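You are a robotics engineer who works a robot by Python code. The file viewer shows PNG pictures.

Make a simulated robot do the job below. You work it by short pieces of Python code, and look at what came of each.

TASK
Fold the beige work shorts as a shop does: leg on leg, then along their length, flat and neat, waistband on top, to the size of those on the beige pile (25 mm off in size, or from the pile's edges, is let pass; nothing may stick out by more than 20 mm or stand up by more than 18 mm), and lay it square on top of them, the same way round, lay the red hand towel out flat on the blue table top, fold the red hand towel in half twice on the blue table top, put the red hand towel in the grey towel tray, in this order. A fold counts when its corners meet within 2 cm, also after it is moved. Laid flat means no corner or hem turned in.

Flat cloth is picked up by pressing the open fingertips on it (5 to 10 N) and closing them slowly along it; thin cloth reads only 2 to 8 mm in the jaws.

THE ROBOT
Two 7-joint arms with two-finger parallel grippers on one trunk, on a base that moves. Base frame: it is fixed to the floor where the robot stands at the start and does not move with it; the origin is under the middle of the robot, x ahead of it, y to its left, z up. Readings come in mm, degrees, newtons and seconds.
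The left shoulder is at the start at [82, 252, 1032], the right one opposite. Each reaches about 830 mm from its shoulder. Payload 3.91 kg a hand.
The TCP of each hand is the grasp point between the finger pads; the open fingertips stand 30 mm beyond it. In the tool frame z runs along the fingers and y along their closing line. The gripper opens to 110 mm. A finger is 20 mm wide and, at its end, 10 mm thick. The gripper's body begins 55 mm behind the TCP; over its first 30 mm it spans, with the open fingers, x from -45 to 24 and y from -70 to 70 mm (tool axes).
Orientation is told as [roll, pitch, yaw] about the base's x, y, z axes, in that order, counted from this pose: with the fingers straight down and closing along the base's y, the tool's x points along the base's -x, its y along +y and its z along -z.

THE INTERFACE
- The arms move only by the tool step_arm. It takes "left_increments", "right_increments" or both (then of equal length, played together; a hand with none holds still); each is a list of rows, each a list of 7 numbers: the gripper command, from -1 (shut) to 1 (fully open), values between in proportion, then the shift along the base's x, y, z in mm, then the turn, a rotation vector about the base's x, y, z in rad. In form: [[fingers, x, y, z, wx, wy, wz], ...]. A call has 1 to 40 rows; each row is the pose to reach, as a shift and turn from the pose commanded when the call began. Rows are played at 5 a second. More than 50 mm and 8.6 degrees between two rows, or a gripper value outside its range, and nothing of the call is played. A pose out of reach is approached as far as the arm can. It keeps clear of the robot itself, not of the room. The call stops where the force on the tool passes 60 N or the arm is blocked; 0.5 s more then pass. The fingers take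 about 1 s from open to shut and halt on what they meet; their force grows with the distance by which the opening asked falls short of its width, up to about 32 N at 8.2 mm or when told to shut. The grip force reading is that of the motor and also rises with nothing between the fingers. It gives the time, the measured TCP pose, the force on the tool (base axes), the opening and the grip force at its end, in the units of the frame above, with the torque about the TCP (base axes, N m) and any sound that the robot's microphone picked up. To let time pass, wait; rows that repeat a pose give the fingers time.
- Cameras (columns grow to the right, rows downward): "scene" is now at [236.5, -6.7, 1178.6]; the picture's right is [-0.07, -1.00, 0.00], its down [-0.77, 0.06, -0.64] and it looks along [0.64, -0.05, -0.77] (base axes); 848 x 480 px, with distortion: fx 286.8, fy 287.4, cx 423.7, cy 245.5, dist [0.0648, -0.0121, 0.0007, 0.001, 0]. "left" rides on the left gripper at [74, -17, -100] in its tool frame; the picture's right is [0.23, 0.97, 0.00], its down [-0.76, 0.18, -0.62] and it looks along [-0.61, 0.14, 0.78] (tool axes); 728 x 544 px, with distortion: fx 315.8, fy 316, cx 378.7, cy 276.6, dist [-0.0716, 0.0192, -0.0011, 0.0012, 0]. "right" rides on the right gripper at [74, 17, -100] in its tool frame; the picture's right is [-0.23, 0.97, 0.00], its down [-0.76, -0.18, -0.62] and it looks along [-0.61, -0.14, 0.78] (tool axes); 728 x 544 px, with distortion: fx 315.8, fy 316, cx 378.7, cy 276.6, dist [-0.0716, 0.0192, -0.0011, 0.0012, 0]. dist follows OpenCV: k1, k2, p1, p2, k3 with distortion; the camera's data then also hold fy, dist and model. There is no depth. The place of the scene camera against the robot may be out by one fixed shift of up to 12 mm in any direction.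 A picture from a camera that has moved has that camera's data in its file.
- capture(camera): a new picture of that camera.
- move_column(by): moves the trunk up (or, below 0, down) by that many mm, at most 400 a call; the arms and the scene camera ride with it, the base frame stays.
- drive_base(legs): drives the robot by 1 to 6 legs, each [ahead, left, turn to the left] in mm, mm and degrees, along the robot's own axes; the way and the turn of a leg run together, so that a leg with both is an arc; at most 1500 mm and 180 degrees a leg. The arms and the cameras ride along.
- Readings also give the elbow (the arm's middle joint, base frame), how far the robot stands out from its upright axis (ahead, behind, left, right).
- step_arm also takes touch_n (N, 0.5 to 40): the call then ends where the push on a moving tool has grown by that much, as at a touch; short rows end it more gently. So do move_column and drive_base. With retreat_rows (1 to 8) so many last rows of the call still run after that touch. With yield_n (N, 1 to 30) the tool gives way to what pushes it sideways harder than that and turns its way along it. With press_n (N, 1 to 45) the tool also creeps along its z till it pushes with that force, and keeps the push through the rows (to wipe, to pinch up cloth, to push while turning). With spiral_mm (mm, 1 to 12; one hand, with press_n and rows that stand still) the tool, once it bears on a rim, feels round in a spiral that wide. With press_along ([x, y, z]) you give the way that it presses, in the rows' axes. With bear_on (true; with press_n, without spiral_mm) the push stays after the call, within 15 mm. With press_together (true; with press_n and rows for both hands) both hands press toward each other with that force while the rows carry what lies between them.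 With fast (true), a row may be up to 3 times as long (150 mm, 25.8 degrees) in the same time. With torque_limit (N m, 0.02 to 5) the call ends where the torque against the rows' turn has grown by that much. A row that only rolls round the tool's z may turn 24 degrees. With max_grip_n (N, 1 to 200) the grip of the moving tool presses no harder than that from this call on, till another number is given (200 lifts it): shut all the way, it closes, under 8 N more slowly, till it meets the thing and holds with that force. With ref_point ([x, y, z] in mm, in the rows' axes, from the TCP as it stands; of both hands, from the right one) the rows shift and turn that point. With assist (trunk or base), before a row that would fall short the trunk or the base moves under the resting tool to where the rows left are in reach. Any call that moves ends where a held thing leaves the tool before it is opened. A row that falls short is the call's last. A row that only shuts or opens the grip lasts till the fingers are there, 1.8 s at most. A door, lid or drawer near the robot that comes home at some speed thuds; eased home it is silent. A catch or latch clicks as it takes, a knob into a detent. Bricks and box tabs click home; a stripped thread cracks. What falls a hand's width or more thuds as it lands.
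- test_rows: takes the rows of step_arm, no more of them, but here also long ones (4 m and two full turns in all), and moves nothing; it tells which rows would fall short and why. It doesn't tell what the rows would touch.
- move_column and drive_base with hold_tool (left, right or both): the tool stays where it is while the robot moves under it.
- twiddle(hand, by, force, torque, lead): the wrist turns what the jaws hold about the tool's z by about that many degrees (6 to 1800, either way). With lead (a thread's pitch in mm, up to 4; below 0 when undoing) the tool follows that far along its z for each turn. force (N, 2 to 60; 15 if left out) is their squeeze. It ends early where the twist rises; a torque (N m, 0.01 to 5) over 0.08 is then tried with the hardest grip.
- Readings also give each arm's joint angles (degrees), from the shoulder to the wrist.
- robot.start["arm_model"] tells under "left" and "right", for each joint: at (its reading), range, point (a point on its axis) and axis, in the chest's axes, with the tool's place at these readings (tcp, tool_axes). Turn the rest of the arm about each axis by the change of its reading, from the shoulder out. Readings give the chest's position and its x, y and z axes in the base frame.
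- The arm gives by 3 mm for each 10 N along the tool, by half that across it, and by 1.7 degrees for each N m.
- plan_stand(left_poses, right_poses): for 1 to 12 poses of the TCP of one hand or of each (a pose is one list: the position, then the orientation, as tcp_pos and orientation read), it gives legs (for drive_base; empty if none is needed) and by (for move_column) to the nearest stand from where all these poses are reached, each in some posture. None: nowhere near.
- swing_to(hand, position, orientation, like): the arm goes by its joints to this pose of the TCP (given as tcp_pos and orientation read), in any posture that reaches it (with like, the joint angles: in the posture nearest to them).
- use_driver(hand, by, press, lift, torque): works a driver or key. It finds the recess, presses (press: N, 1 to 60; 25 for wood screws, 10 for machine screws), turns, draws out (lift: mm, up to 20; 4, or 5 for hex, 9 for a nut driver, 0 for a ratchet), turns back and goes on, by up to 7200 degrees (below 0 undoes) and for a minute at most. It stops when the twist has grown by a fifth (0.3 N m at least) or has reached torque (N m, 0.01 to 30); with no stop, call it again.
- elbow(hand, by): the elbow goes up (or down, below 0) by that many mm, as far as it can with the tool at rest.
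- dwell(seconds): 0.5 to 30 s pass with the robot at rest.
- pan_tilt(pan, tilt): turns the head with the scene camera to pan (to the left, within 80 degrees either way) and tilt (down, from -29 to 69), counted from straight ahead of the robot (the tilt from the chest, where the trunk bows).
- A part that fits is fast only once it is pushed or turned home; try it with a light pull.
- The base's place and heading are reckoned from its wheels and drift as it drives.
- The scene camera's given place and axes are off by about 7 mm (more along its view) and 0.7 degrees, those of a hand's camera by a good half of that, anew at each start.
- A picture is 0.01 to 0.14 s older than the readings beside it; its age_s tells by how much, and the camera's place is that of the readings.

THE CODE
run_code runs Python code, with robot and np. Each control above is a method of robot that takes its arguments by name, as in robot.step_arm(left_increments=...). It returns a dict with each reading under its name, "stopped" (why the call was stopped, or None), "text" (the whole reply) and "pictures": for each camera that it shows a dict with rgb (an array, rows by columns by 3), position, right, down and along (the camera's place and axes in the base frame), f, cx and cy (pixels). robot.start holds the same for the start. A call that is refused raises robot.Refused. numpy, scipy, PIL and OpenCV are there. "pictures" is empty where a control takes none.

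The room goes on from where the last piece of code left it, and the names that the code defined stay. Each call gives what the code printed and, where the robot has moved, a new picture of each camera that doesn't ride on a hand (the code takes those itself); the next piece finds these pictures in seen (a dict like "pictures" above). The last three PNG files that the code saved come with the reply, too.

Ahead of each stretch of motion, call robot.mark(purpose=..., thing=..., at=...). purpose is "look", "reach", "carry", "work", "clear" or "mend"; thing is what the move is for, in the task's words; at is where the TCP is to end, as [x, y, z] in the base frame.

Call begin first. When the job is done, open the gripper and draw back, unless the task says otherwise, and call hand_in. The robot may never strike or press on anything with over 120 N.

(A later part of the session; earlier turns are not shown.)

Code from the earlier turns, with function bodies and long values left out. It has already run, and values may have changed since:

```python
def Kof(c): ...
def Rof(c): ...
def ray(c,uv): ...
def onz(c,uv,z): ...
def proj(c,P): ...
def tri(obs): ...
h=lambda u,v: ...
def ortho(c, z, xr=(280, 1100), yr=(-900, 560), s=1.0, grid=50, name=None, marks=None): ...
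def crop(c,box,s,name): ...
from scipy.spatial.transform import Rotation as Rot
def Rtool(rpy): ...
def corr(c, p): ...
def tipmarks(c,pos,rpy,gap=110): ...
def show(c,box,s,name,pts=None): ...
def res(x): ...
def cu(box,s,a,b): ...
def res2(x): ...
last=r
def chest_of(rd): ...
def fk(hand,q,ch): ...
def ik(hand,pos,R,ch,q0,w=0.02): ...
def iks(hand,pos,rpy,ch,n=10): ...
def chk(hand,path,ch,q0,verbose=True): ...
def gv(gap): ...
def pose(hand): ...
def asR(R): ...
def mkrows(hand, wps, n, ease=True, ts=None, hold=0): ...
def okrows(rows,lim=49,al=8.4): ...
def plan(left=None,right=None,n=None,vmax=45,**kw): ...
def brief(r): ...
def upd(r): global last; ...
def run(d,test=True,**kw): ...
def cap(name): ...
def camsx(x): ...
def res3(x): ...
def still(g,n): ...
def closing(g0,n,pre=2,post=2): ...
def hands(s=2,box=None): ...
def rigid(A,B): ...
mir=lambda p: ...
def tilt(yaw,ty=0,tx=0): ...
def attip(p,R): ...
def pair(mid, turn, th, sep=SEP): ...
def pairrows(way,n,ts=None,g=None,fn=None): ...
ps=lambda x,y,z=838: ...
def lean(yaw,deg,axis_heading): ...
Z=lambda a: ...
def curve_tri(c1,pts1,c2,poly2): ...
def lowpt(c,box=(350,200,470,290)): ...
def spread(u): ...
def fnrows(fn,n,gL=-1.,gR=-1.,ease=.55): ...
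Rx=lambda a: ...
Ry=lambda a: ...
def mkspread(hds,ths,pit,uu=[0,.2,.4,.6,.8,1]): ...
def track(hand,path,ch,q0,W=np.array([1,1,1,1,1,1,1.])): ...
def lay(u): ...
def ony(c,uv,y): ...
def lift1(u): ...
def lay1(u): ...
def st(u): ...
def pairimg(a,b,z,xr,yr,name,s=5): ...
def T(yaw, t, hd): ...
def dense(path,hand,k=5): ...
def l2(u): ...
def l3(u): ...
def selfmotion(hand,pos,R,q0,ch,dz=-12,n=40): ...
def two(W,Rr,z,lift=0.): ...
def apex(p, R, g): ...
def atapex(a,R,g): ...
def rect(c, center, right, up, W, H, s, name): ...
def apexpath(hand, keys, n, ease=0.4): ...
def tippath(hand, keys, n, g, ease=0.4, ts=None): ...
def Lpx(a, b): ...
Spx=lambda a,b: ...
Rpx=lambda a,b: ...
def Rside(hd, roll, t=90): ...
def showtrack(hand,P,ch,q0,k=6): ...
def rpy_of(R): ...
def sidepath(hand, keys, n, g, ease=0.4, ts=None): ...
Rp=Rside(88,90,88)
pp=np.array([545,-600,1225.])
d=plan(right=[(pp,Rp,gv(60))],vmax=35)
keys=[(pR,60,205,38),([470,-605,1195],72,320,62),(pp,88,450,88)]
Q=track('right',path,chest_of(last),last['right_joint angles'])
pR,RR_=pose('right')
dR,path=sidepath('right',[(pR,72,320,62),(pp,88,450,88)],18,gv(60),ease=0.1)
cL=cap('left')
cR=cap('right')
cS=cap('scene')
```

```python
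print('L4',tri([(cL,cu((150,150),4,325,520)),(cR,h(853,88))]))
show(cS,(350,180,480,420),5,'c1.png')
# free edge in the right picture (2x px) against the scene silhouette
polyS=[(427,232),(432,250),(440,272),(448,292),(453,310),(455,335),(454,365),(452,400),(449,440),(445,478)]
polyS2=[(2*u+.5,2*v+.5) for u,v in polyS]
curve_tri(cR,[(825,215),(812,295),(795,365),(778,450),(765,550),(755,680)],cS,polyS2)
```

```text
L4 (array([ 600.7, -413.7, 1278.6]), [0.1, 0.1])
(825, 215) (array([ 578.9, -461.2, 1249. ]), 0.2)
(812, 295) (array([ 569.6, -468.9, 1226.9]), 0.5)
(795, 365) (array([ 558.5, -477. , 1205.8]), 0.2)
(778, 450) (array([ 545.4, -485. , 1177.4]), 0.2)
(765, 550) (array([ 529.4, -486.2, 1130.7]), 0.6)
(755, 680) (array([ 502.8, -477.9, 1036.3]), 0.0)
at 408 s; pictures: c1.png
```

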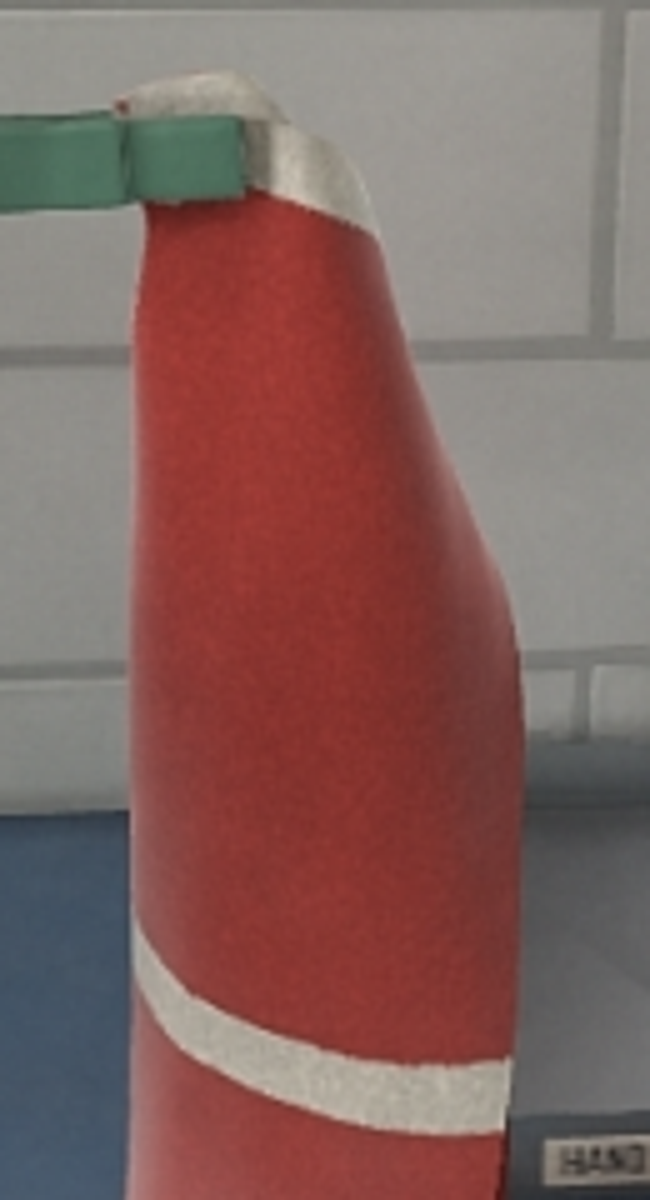

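```python
for uv in ((600,60),(640,230),(670,370),(695,470),(720,570)):
    print(uv,ony(cR,h(*uv),-410).round(),ony(cR,h(*uv),-430).round())
pR,RR_=pose('right')
Rq=Rside(95,90,90); tq=np.array([524,-440,1168.])
d=plan(right=[(attip([530,-520,1175],Rq),Rq,gv(76)),(attip(tq,Rq),Rq,gv(76))],vmax=22,hold=1); print(len(d['right_increments']),robot.test_rows(**d)['text'])
```

```text
(600, 60) [ 513. -410. 1308.] [ 516. -430. 1308.]
(640, 230) [ 508. -410. 1250.] [ 512. -430. 1254.]
(670, 370) [ 501. -410. 1188.] [ 505. -430. 1196.]
(695, 470) [ 496. -410. 1132.] [ 500. -430. 1144.]
(720, 570) [ 490. -410. 1060.] [ 494. -430. 1077.]
10 every row is in reach
at 408 s; pictures: scene
```

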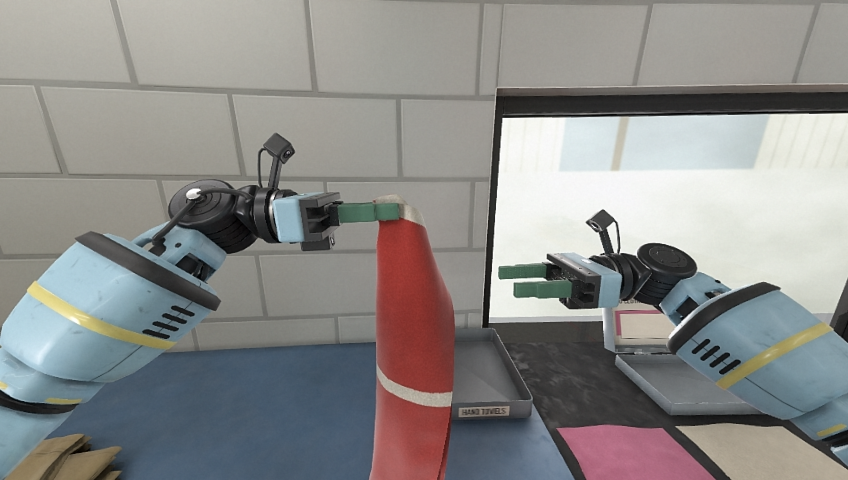

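```python
run(d,test=False)
Rq=Rside(91,90,90)
run(plan(right=[(attip([527,-437,1185],Rq),Rq,gv(26))],n=6,hold=1),test=False)
cL=cap('left'); cR=cap('right'); cS=cap('scene'); show(cL,(150,100,520,380),3.5,'c1.png'); show(cR,(0,0,728,400),2,'c2.png'); show(cS,(330,170,560,420),4,'o.png')
```

```text
t 409.8 stopped None
  left [530.8, -379.5, 1325.7] [175.4, 88.0, -95.5] F [-0.9, -0.3, -0.4] gap 5.2 gf 31.6 q [106, 21, -42, 73, -52, 59, -44]
  right [526.0, -469.0, 1167.5] [-62.4, 89.9, -147.6] F [0.7, 0.2, -0.8] gap 74.3 gf 0.0 q [93, 29, -49, 76, 141, -64, 115]
  > right joints allow a turn about the tool's z of: [70.0, -300.0]
t 411.4 stopped None
  left [530.8, -379.6, 1325.8] [175.6, 88.0, -95.3] F [-0.8, -0.1, -0.4] gap 5.2 gf 32.1 q [106, 21, -42, 73, -52, 59, -44]
  right [527.3, -467.9, 1185.0] [109.8, 89.7, 21.0] F [0.6, 0.3, -1.2] gap 25.2 gf 0.1 q [94, 30, -49, 79, 139, -59, 118]
  > right joints allow a turn about the tool's z of: [70.0, -300.0]
at 412 s; pictures: scene, c1.png, c2.png, o.png
```

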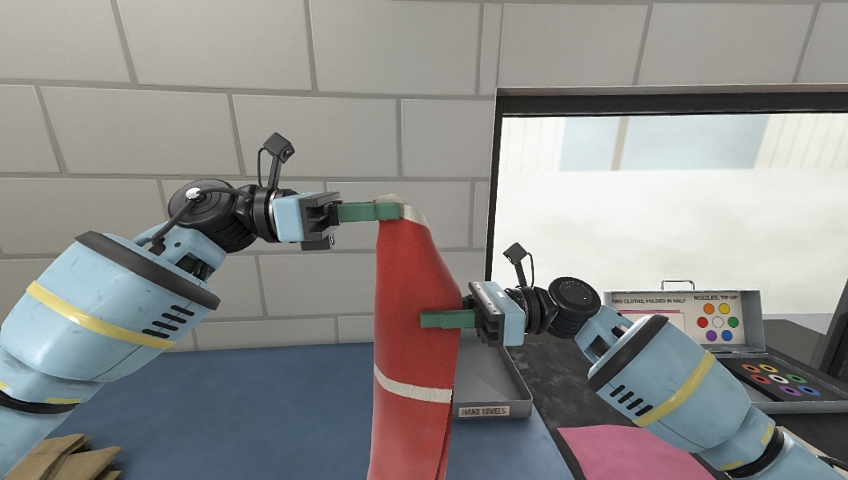

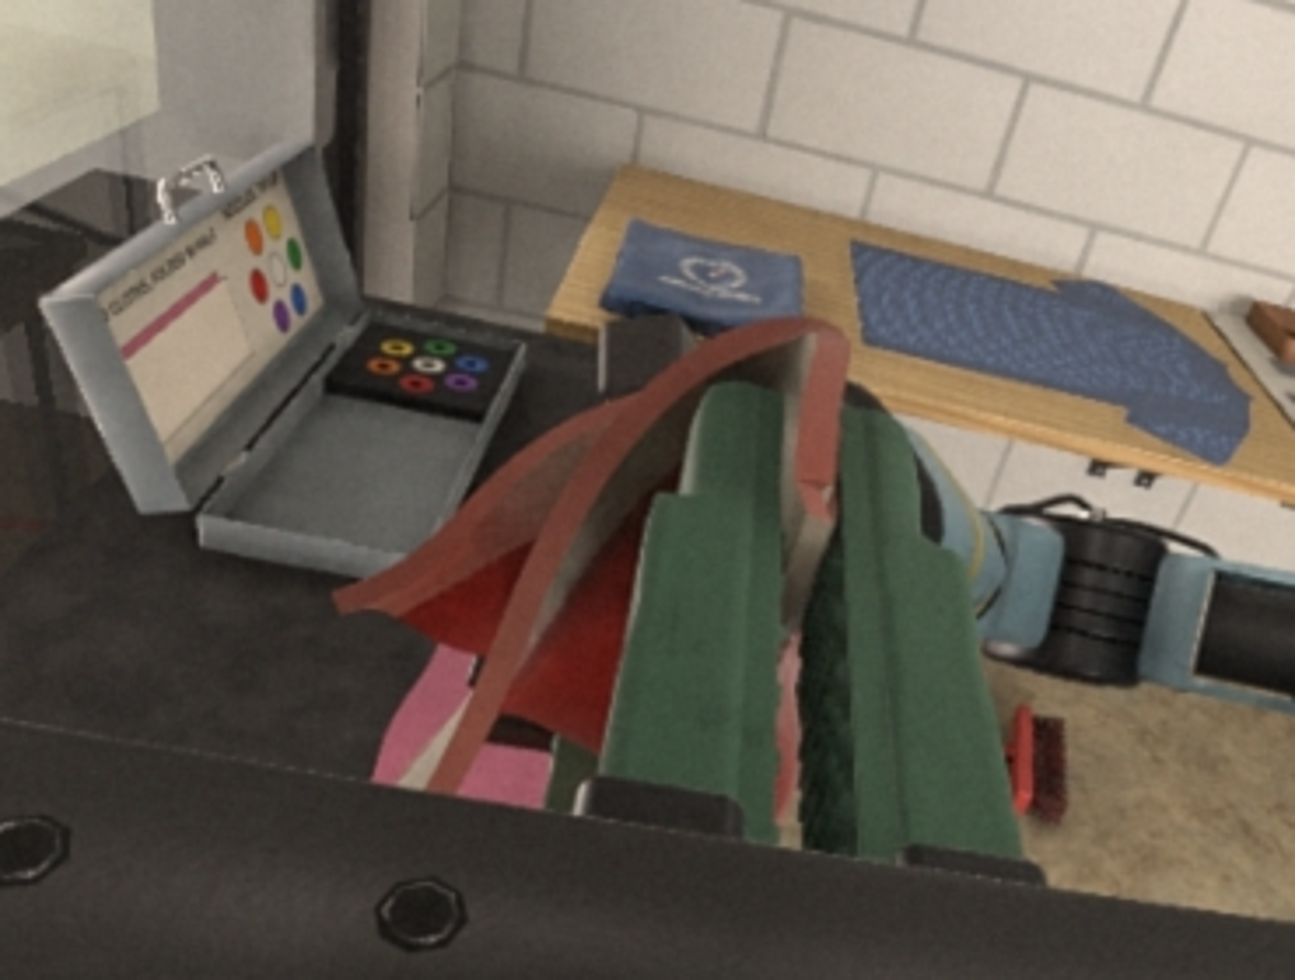

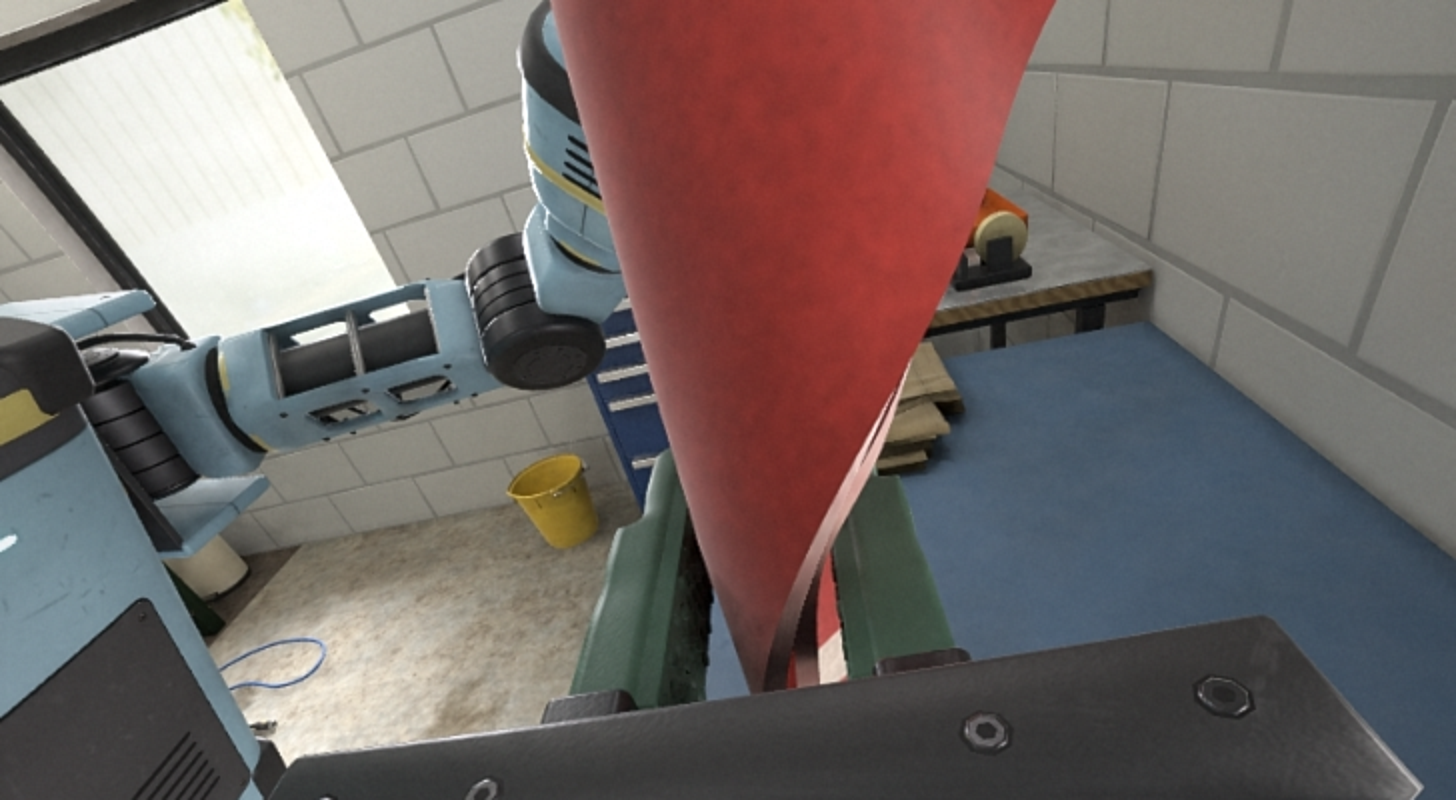

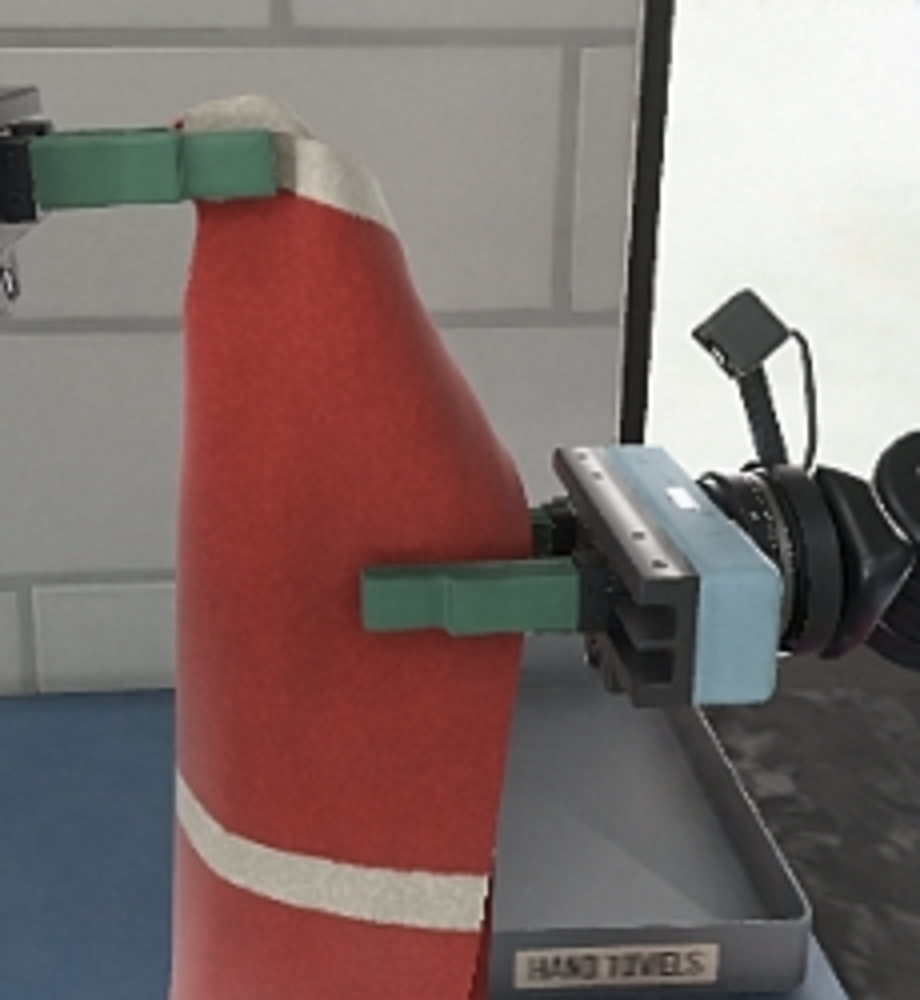

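```python
run(plan(right=[(attip([527,-443,1250],Rq),Rq,gv(26))],n=8,hold=1),test=False)
cL=cap('left'); cR=cap('right'); cS=cap('scene'); show(cL,(150,50,520,380),3,'c1.png'); show(cR,(0,0,728,400),2,'c2.png'); show(cS,(330,170,560,420),4,'o.png')
```

```text
t 415.8 stopped None
  left [530.8, -379.7, 1325.8] [175.7, 88.0, -95.2] F [-0.9, -0.1, -0.4] gap 5.2 gf 31.9 q [106, 21, -42, 73, -52, 59, -44]
  right [528.0, -473.1, 1250.0] [99.6, 89.8, 10.7] F [0.8, 0.7, -1.1] gap 25.2 gf 0.0 q [101, 29, -48, 77, 138, -60, 125]
  > right joints allow a turn about the tool's z of: [60.0, -310.0]
at 416 s; pictures: scene, c1.png, c2.png, o.png
```

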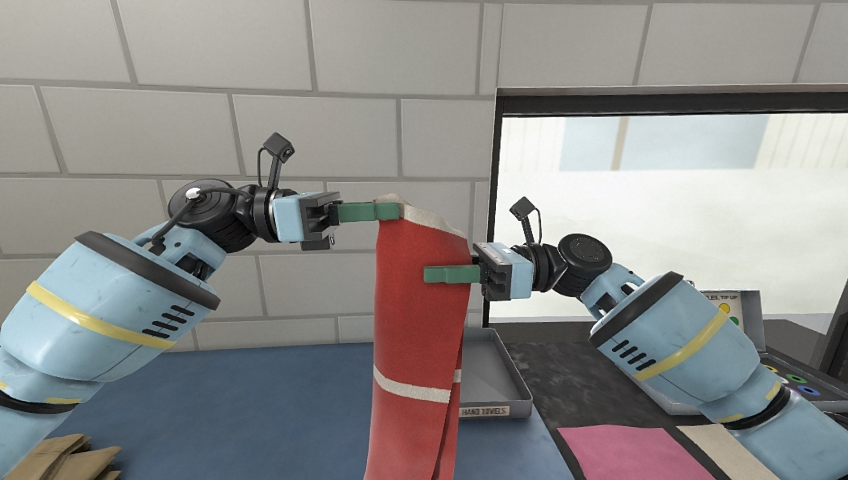

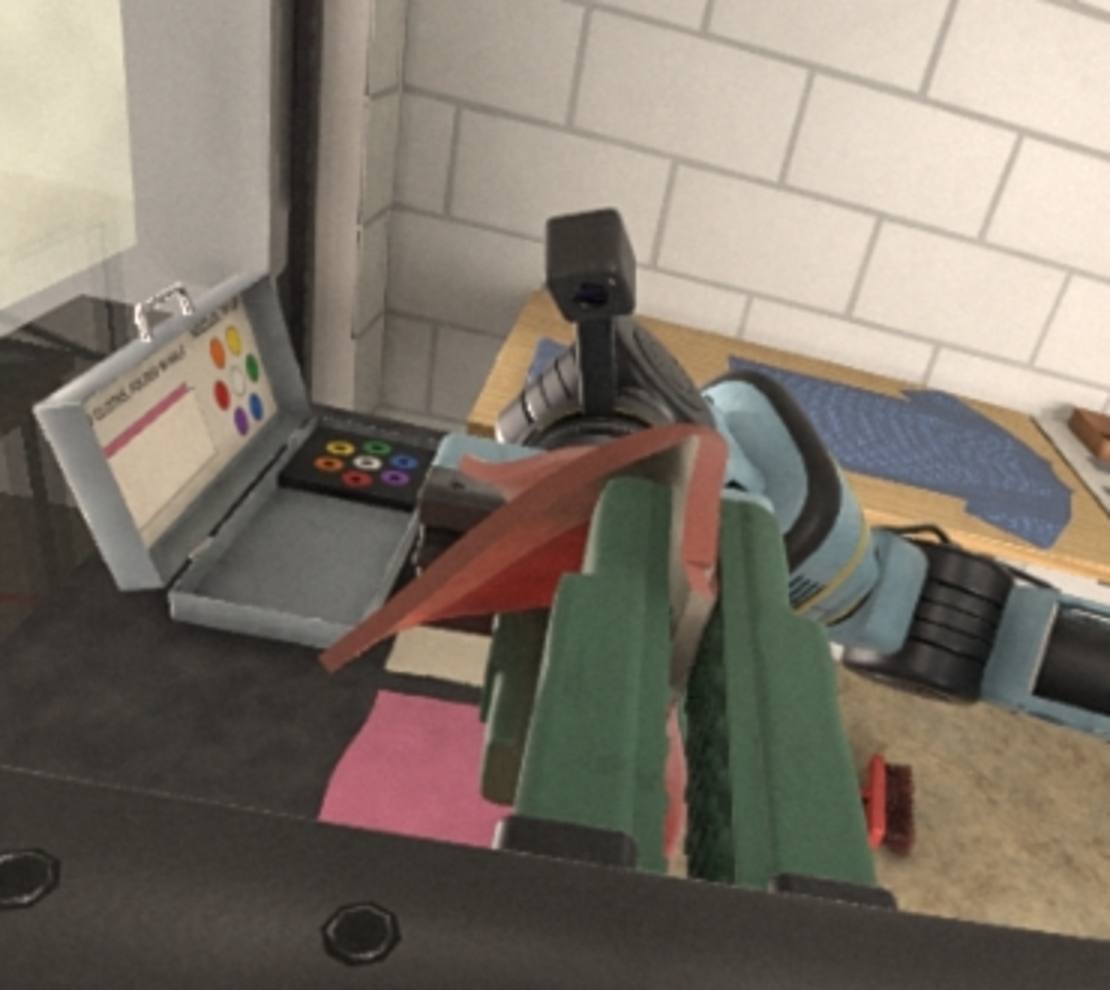

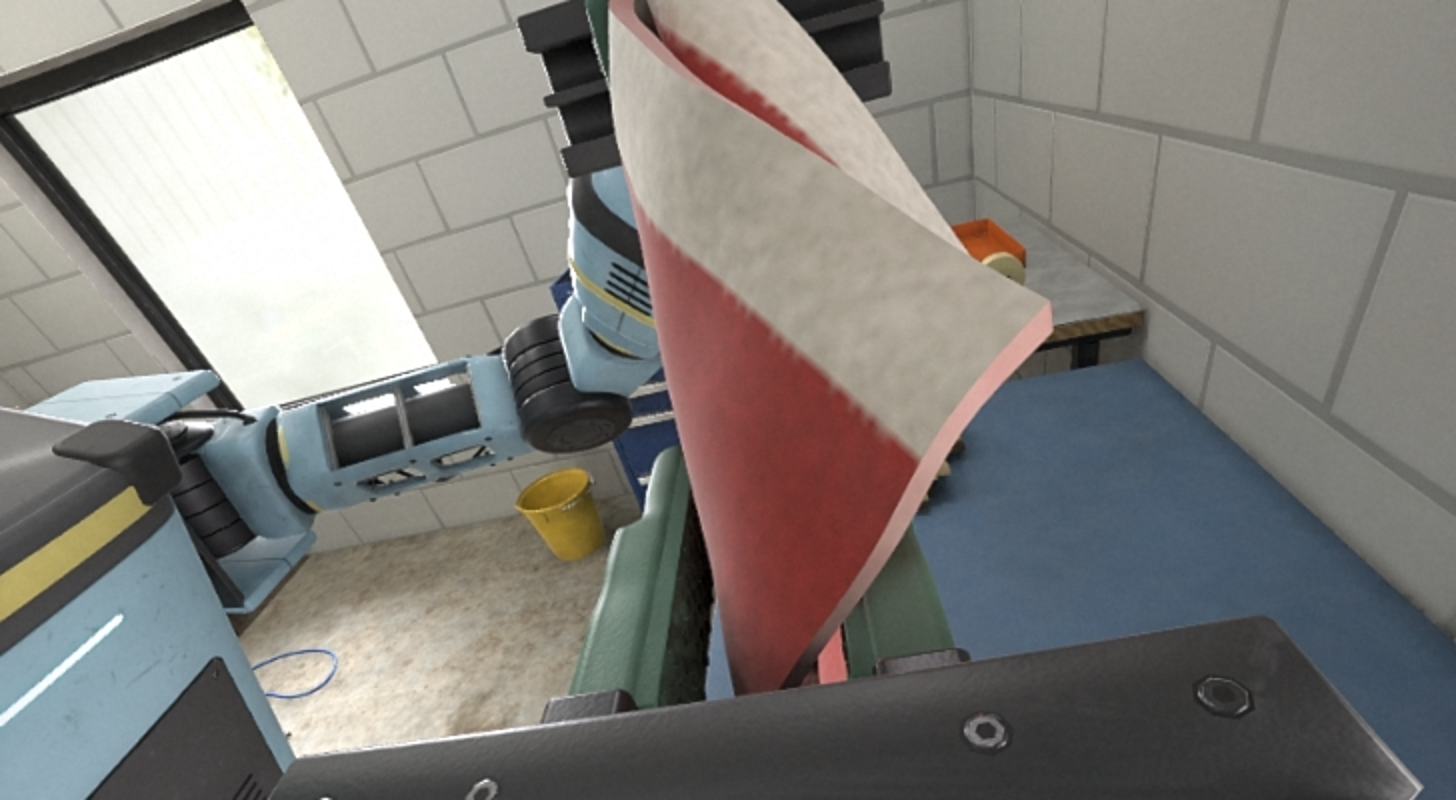

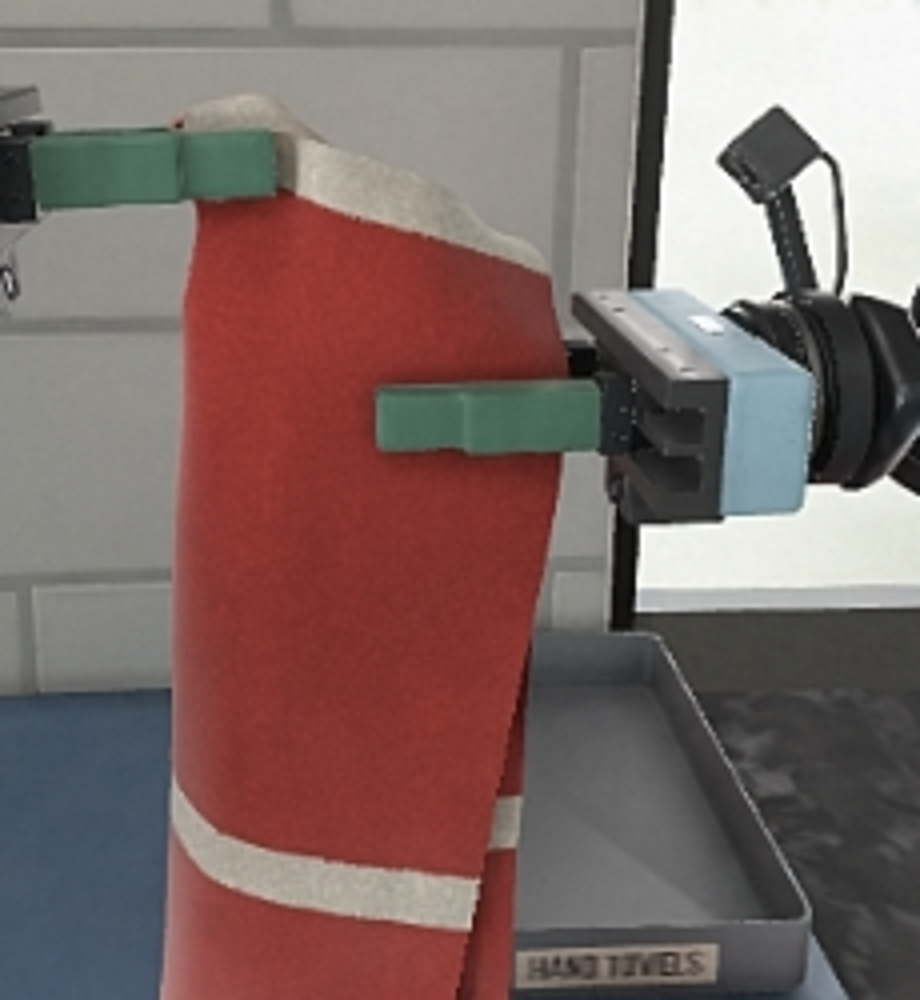

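```python
run(plan(right=[(attip([526,-447,1288],Rq),Rq,gv(22))],n=7,hold=2),test=False)
cL=cap('left'); cR=cap('right'); cS=cap('scene'); show(cL,(150,50,520,380),3,'c1.png'); show(cR,(0,0,728,400),2,'c2.png'); show(cS,(330,170,560,420),4,'o.png')
```

```text
t 421.2 stopped None
  left [530.8, -379.6, 1325.8] [175.9, 88.0, -95.0] F [-0.6, 0.1, -0.4] gap 5.2 gf 32.0 q [106, 21, -42, 73, -52, 59, -44]
  right [526.9, -476.8, 1287.8] [-127.4, 89.9, 143.5] F [0.9, 0.4, -1.2] gap 20.2 gf 0.0 q [106, 29, -49, 75, 140, -61, 128]
  > right joints allow a turn about the tool's z of: [50.0, -310.0]
at 422 s; pictures: scene, c1.png, c2.png, o.png
```

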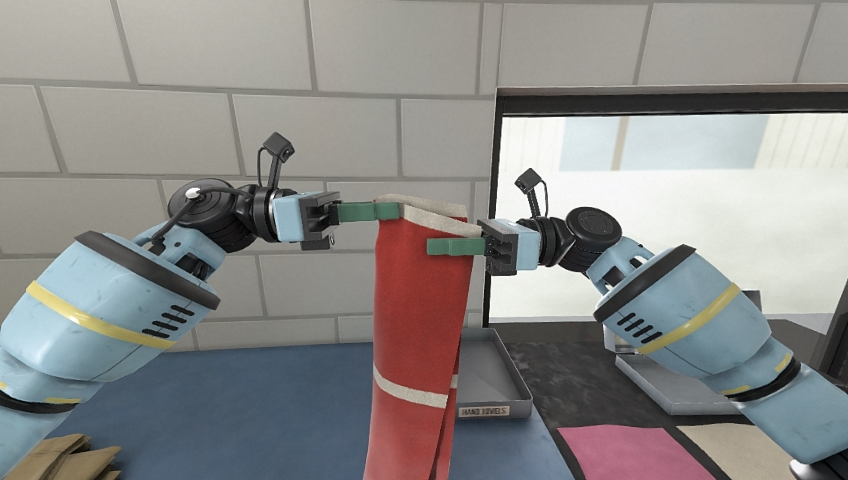

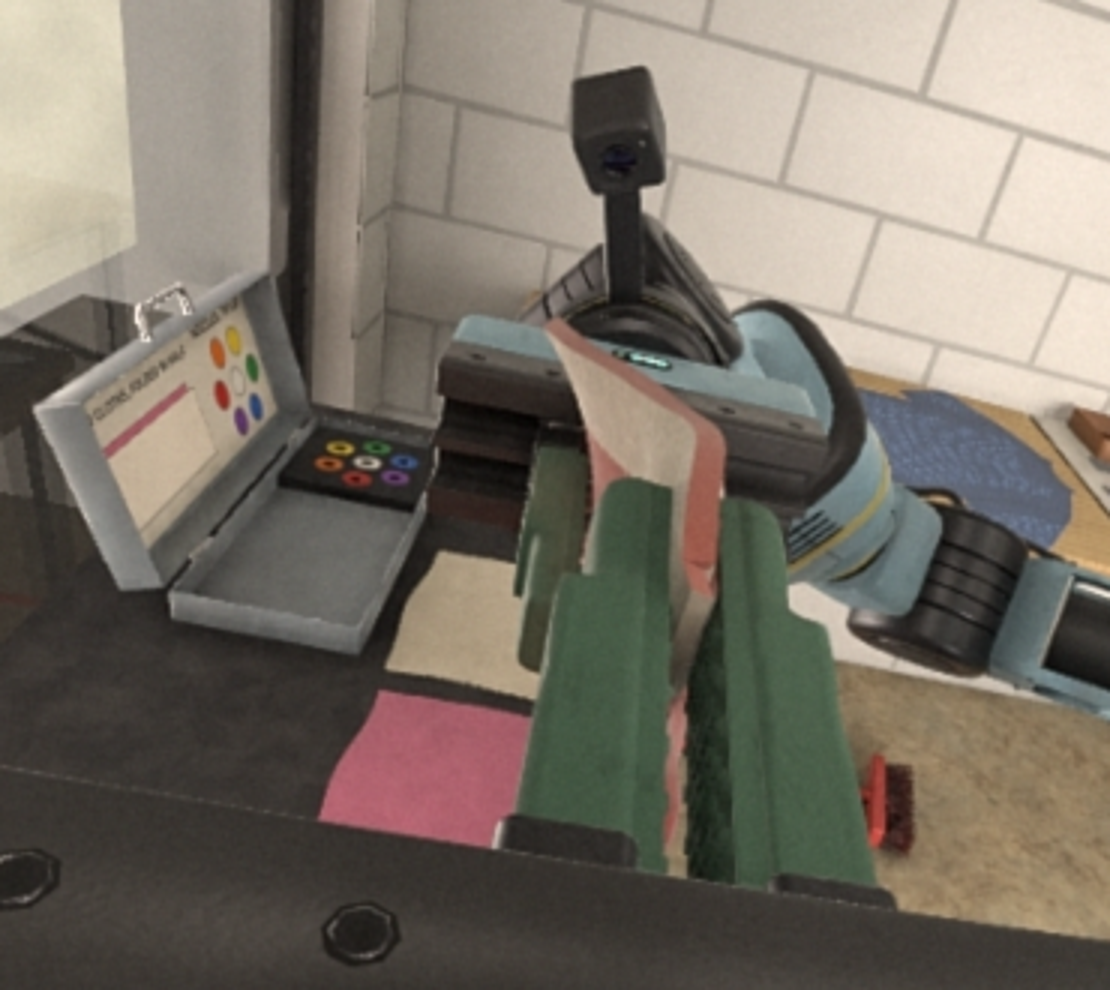

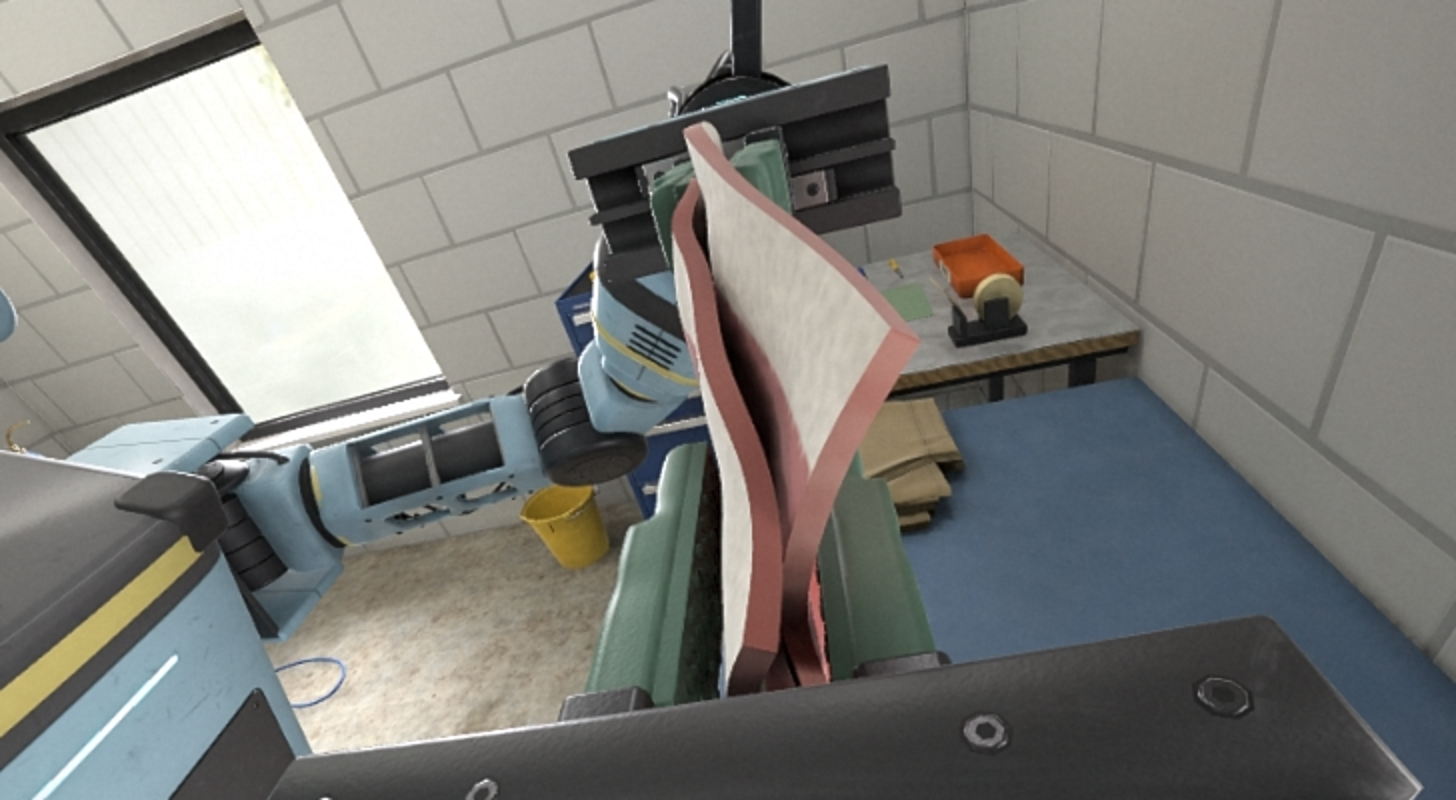

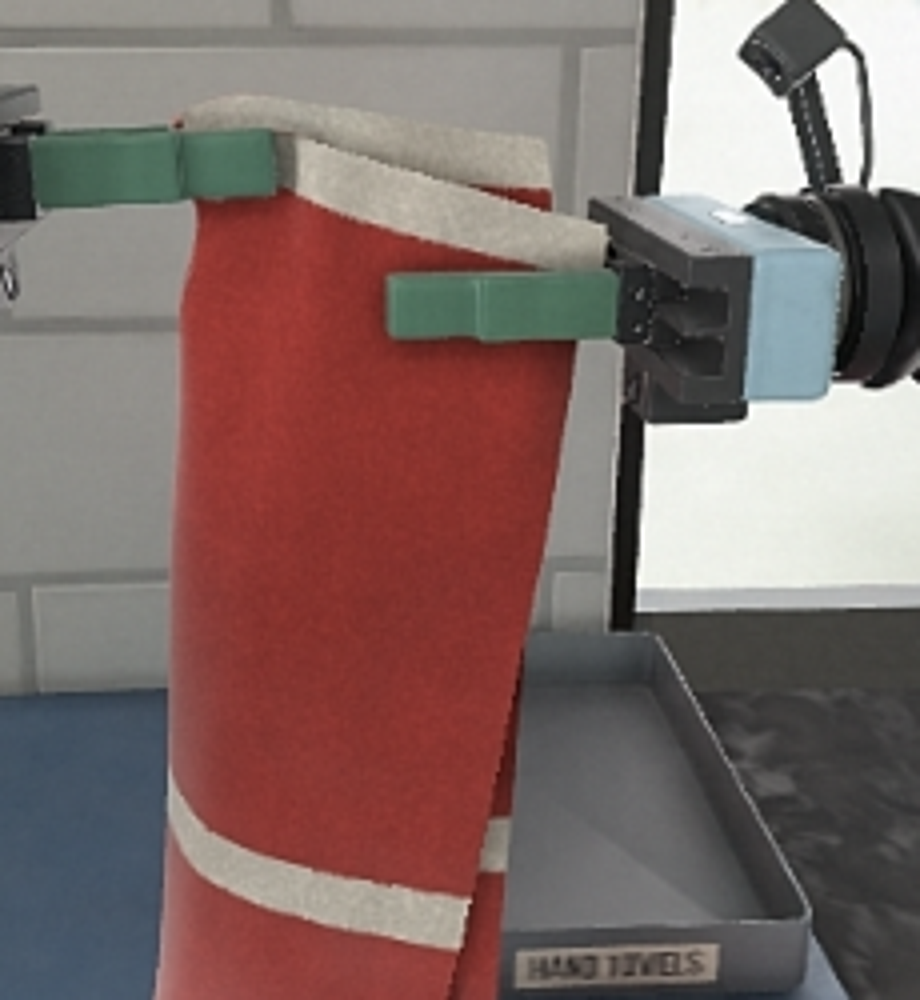

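```python
run(plan(right=[(attip([524,-452,1266],Rq),Rq,gv(20))],n=5,hold=2),test=False)
cL=cap('left'); cR=cap('right'); cS=cap('scene'); show(cR,(0,0,728,400),2,'c2.png'); show(cS,(350,180,510,300),7,'o.png')
```

```text
t 425.8 stopped None
  left [530.8, -379.5, 1325.8] [175.9, 88.0, -95.0] F [-0.7, 0.2, -0.6] gap 5.2 gf 32.2 q [106, 21, -42, 73, -52, 59, -44]
  right [524.6, -481.9, 1266.5] [-122.4, 89.9, 148.4] F [0.8, 0.4, -0.9] gap 20.5 gf 0.1 q [103, 30, -48, 77, 140, -61, 126]
  > right joints allow a turn about the tool's z of: [60.0, -310.0]
at 426 s; pictures: scene, c2.png, o.png
```

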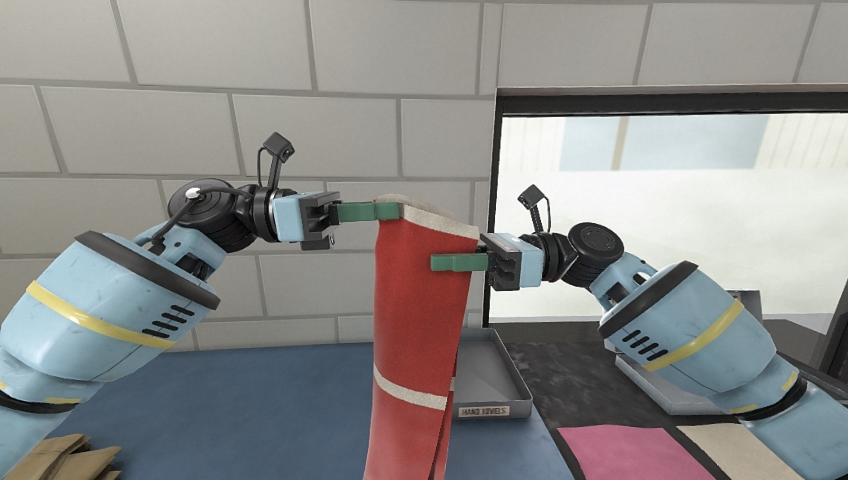

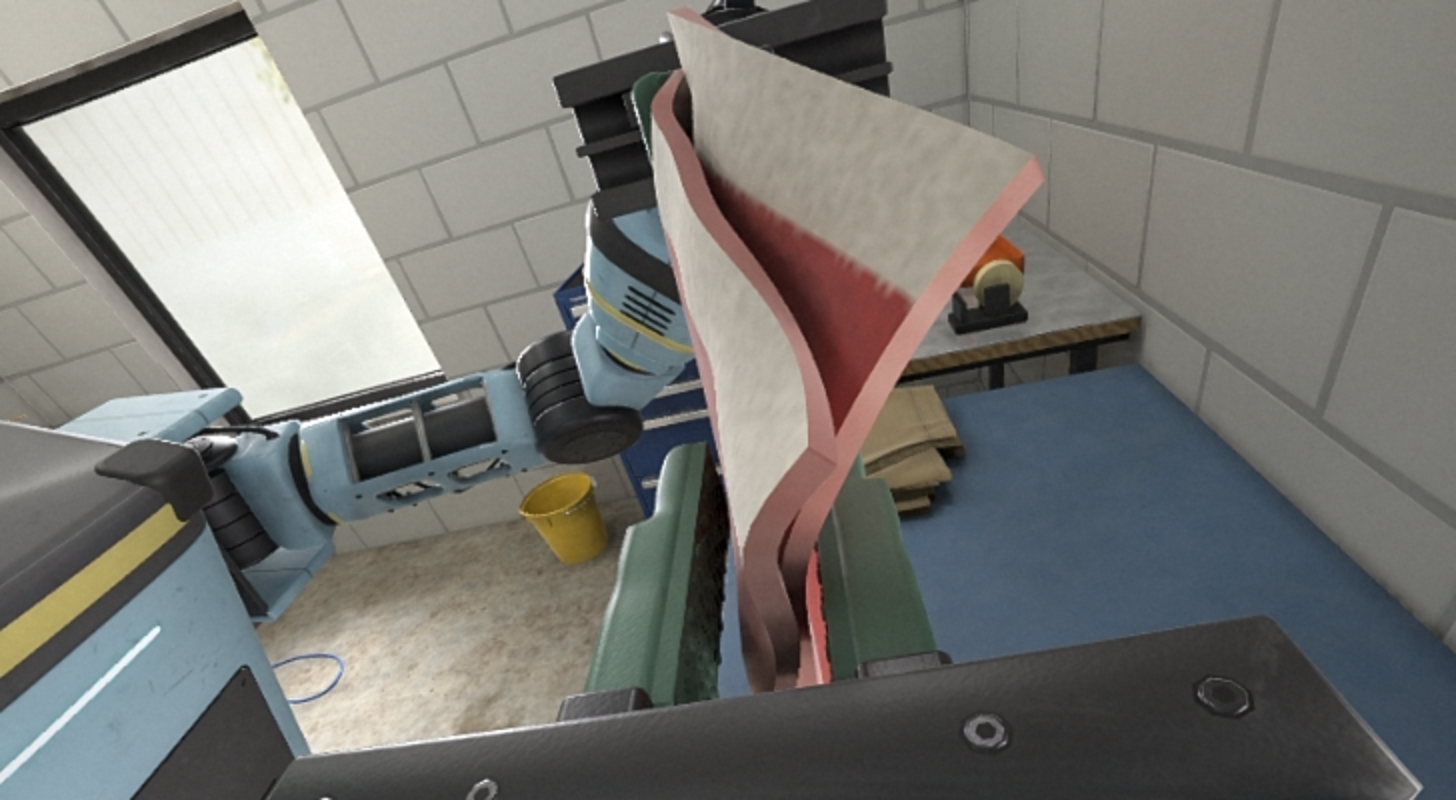

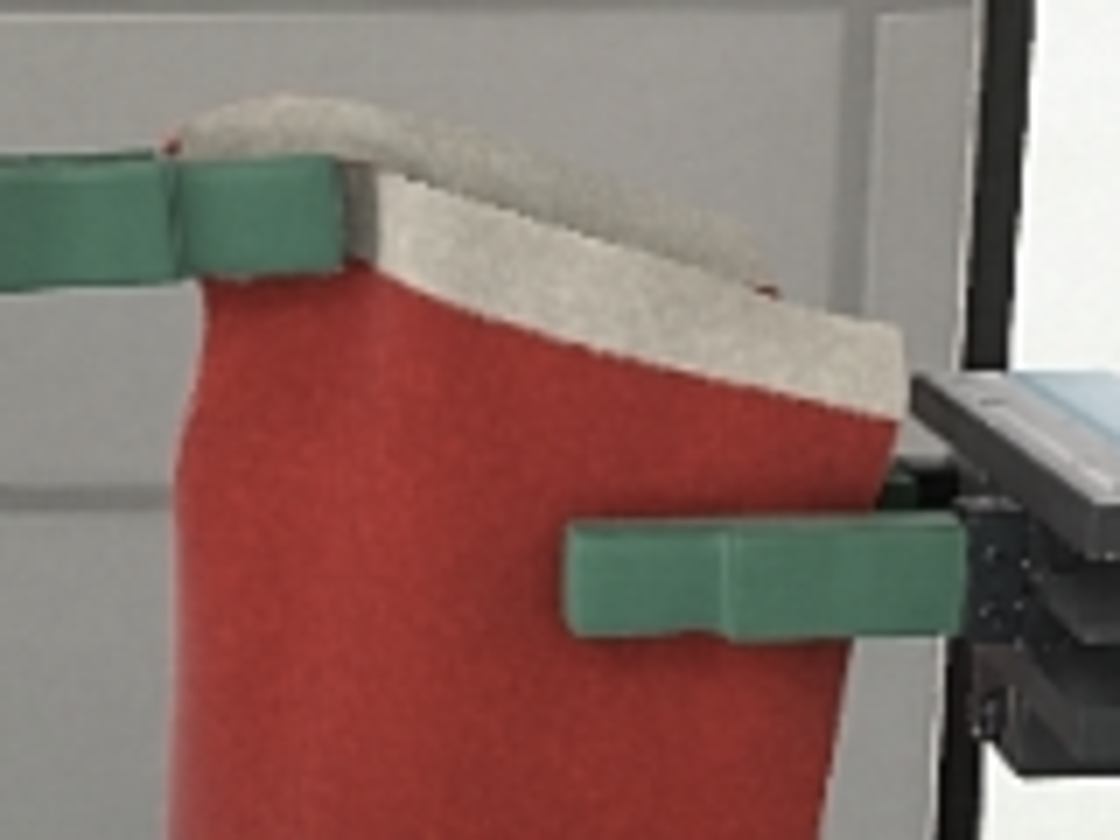

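```python
pR,RR_=pose('right'); pL,RL=pose('left')
Rq2=Rside(88,90,86)
wR=[(pR+[0,-20,-6],RR_,gv(40)),(pR+[0,-95,-50],RR_,gv(56)),(np.array([505,-610,1050.]),Rq2,gv(60)),(np.array([495,-605,925.]),Rq2,gv(60))]
dR=plan(right=wR,vmax=38); n=len(dR['right_increments'])
dL={'left_increments':mkrows('left',[(pL,RL,-1),(pL+[0,0,45],RL,-1)],n,ts=[.3,1])}
robot.mark(purpose='reach',thing='red hand towel: the red hem',at=[495.,-480.,905.])
print(track('right',dense([(w[0],w[1]) for w in wR],'right',4),chest_of(last),last['right_joint angles'])[3::4].round())
run({**dR,**dL})
upd(robot.pan_tilt(pan=-4,tilt=45))
cL=cap('left'); cR=cap('right'); cS=cap('scene'); show(cR,(0,0,728,400),2,'c2.png'); show(cS,(340,120,560,320),5,'o.png')
```

```text
[[102.  32. -47.  77. 140. -63. 125.]
 [ 95.  39. -43.  75. 144. -71. 119.]
 [ 76.  45. -43.  80. 142. -70. 103.]
 [ 66.  40. -44.  71. 141. -72.  88.]]
t 430.3 stopped None
  left [530.7, -379.3, 1371.0] [175.7, 88.0, -95.2] F [-0.7, 0.2, -0.2] gap 5.2 gf 31.5 q [112, 19, -41, 68, -51, 61, -42]
  right [494.0, -605.0, 925.3] [2.0, 86.0, -89.9] F [0.8, 0.3, -0.8] gap 58.7 gf 0.1 q [66, 41, -46, 72, 142, -71, 87]
  > left joints allow a turn about the tool's z of: [130.0, -270.0]
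  > right joints allow a turn about the tool's z of: [90.0, -270.0]
t 431.8 stopped None
  left [530.8, -379.2, 1370.9] [175.6, 88.0, -95.3] F [-0.8, 0.4, -0.3] gap 5.2 gf 32.6 q [112, 19, -41, 68, -51, 61, -42]
  right [494.3, -605.1, 924.4] [2.0, 86.0, -90.0] F [0.6, 0.2, -0.8] gap 58.7 gf 0.1 q [66, 41, -46, 72, 142, -71, 87]
at 432 s; pictures: scene, c2.png, o.png
```

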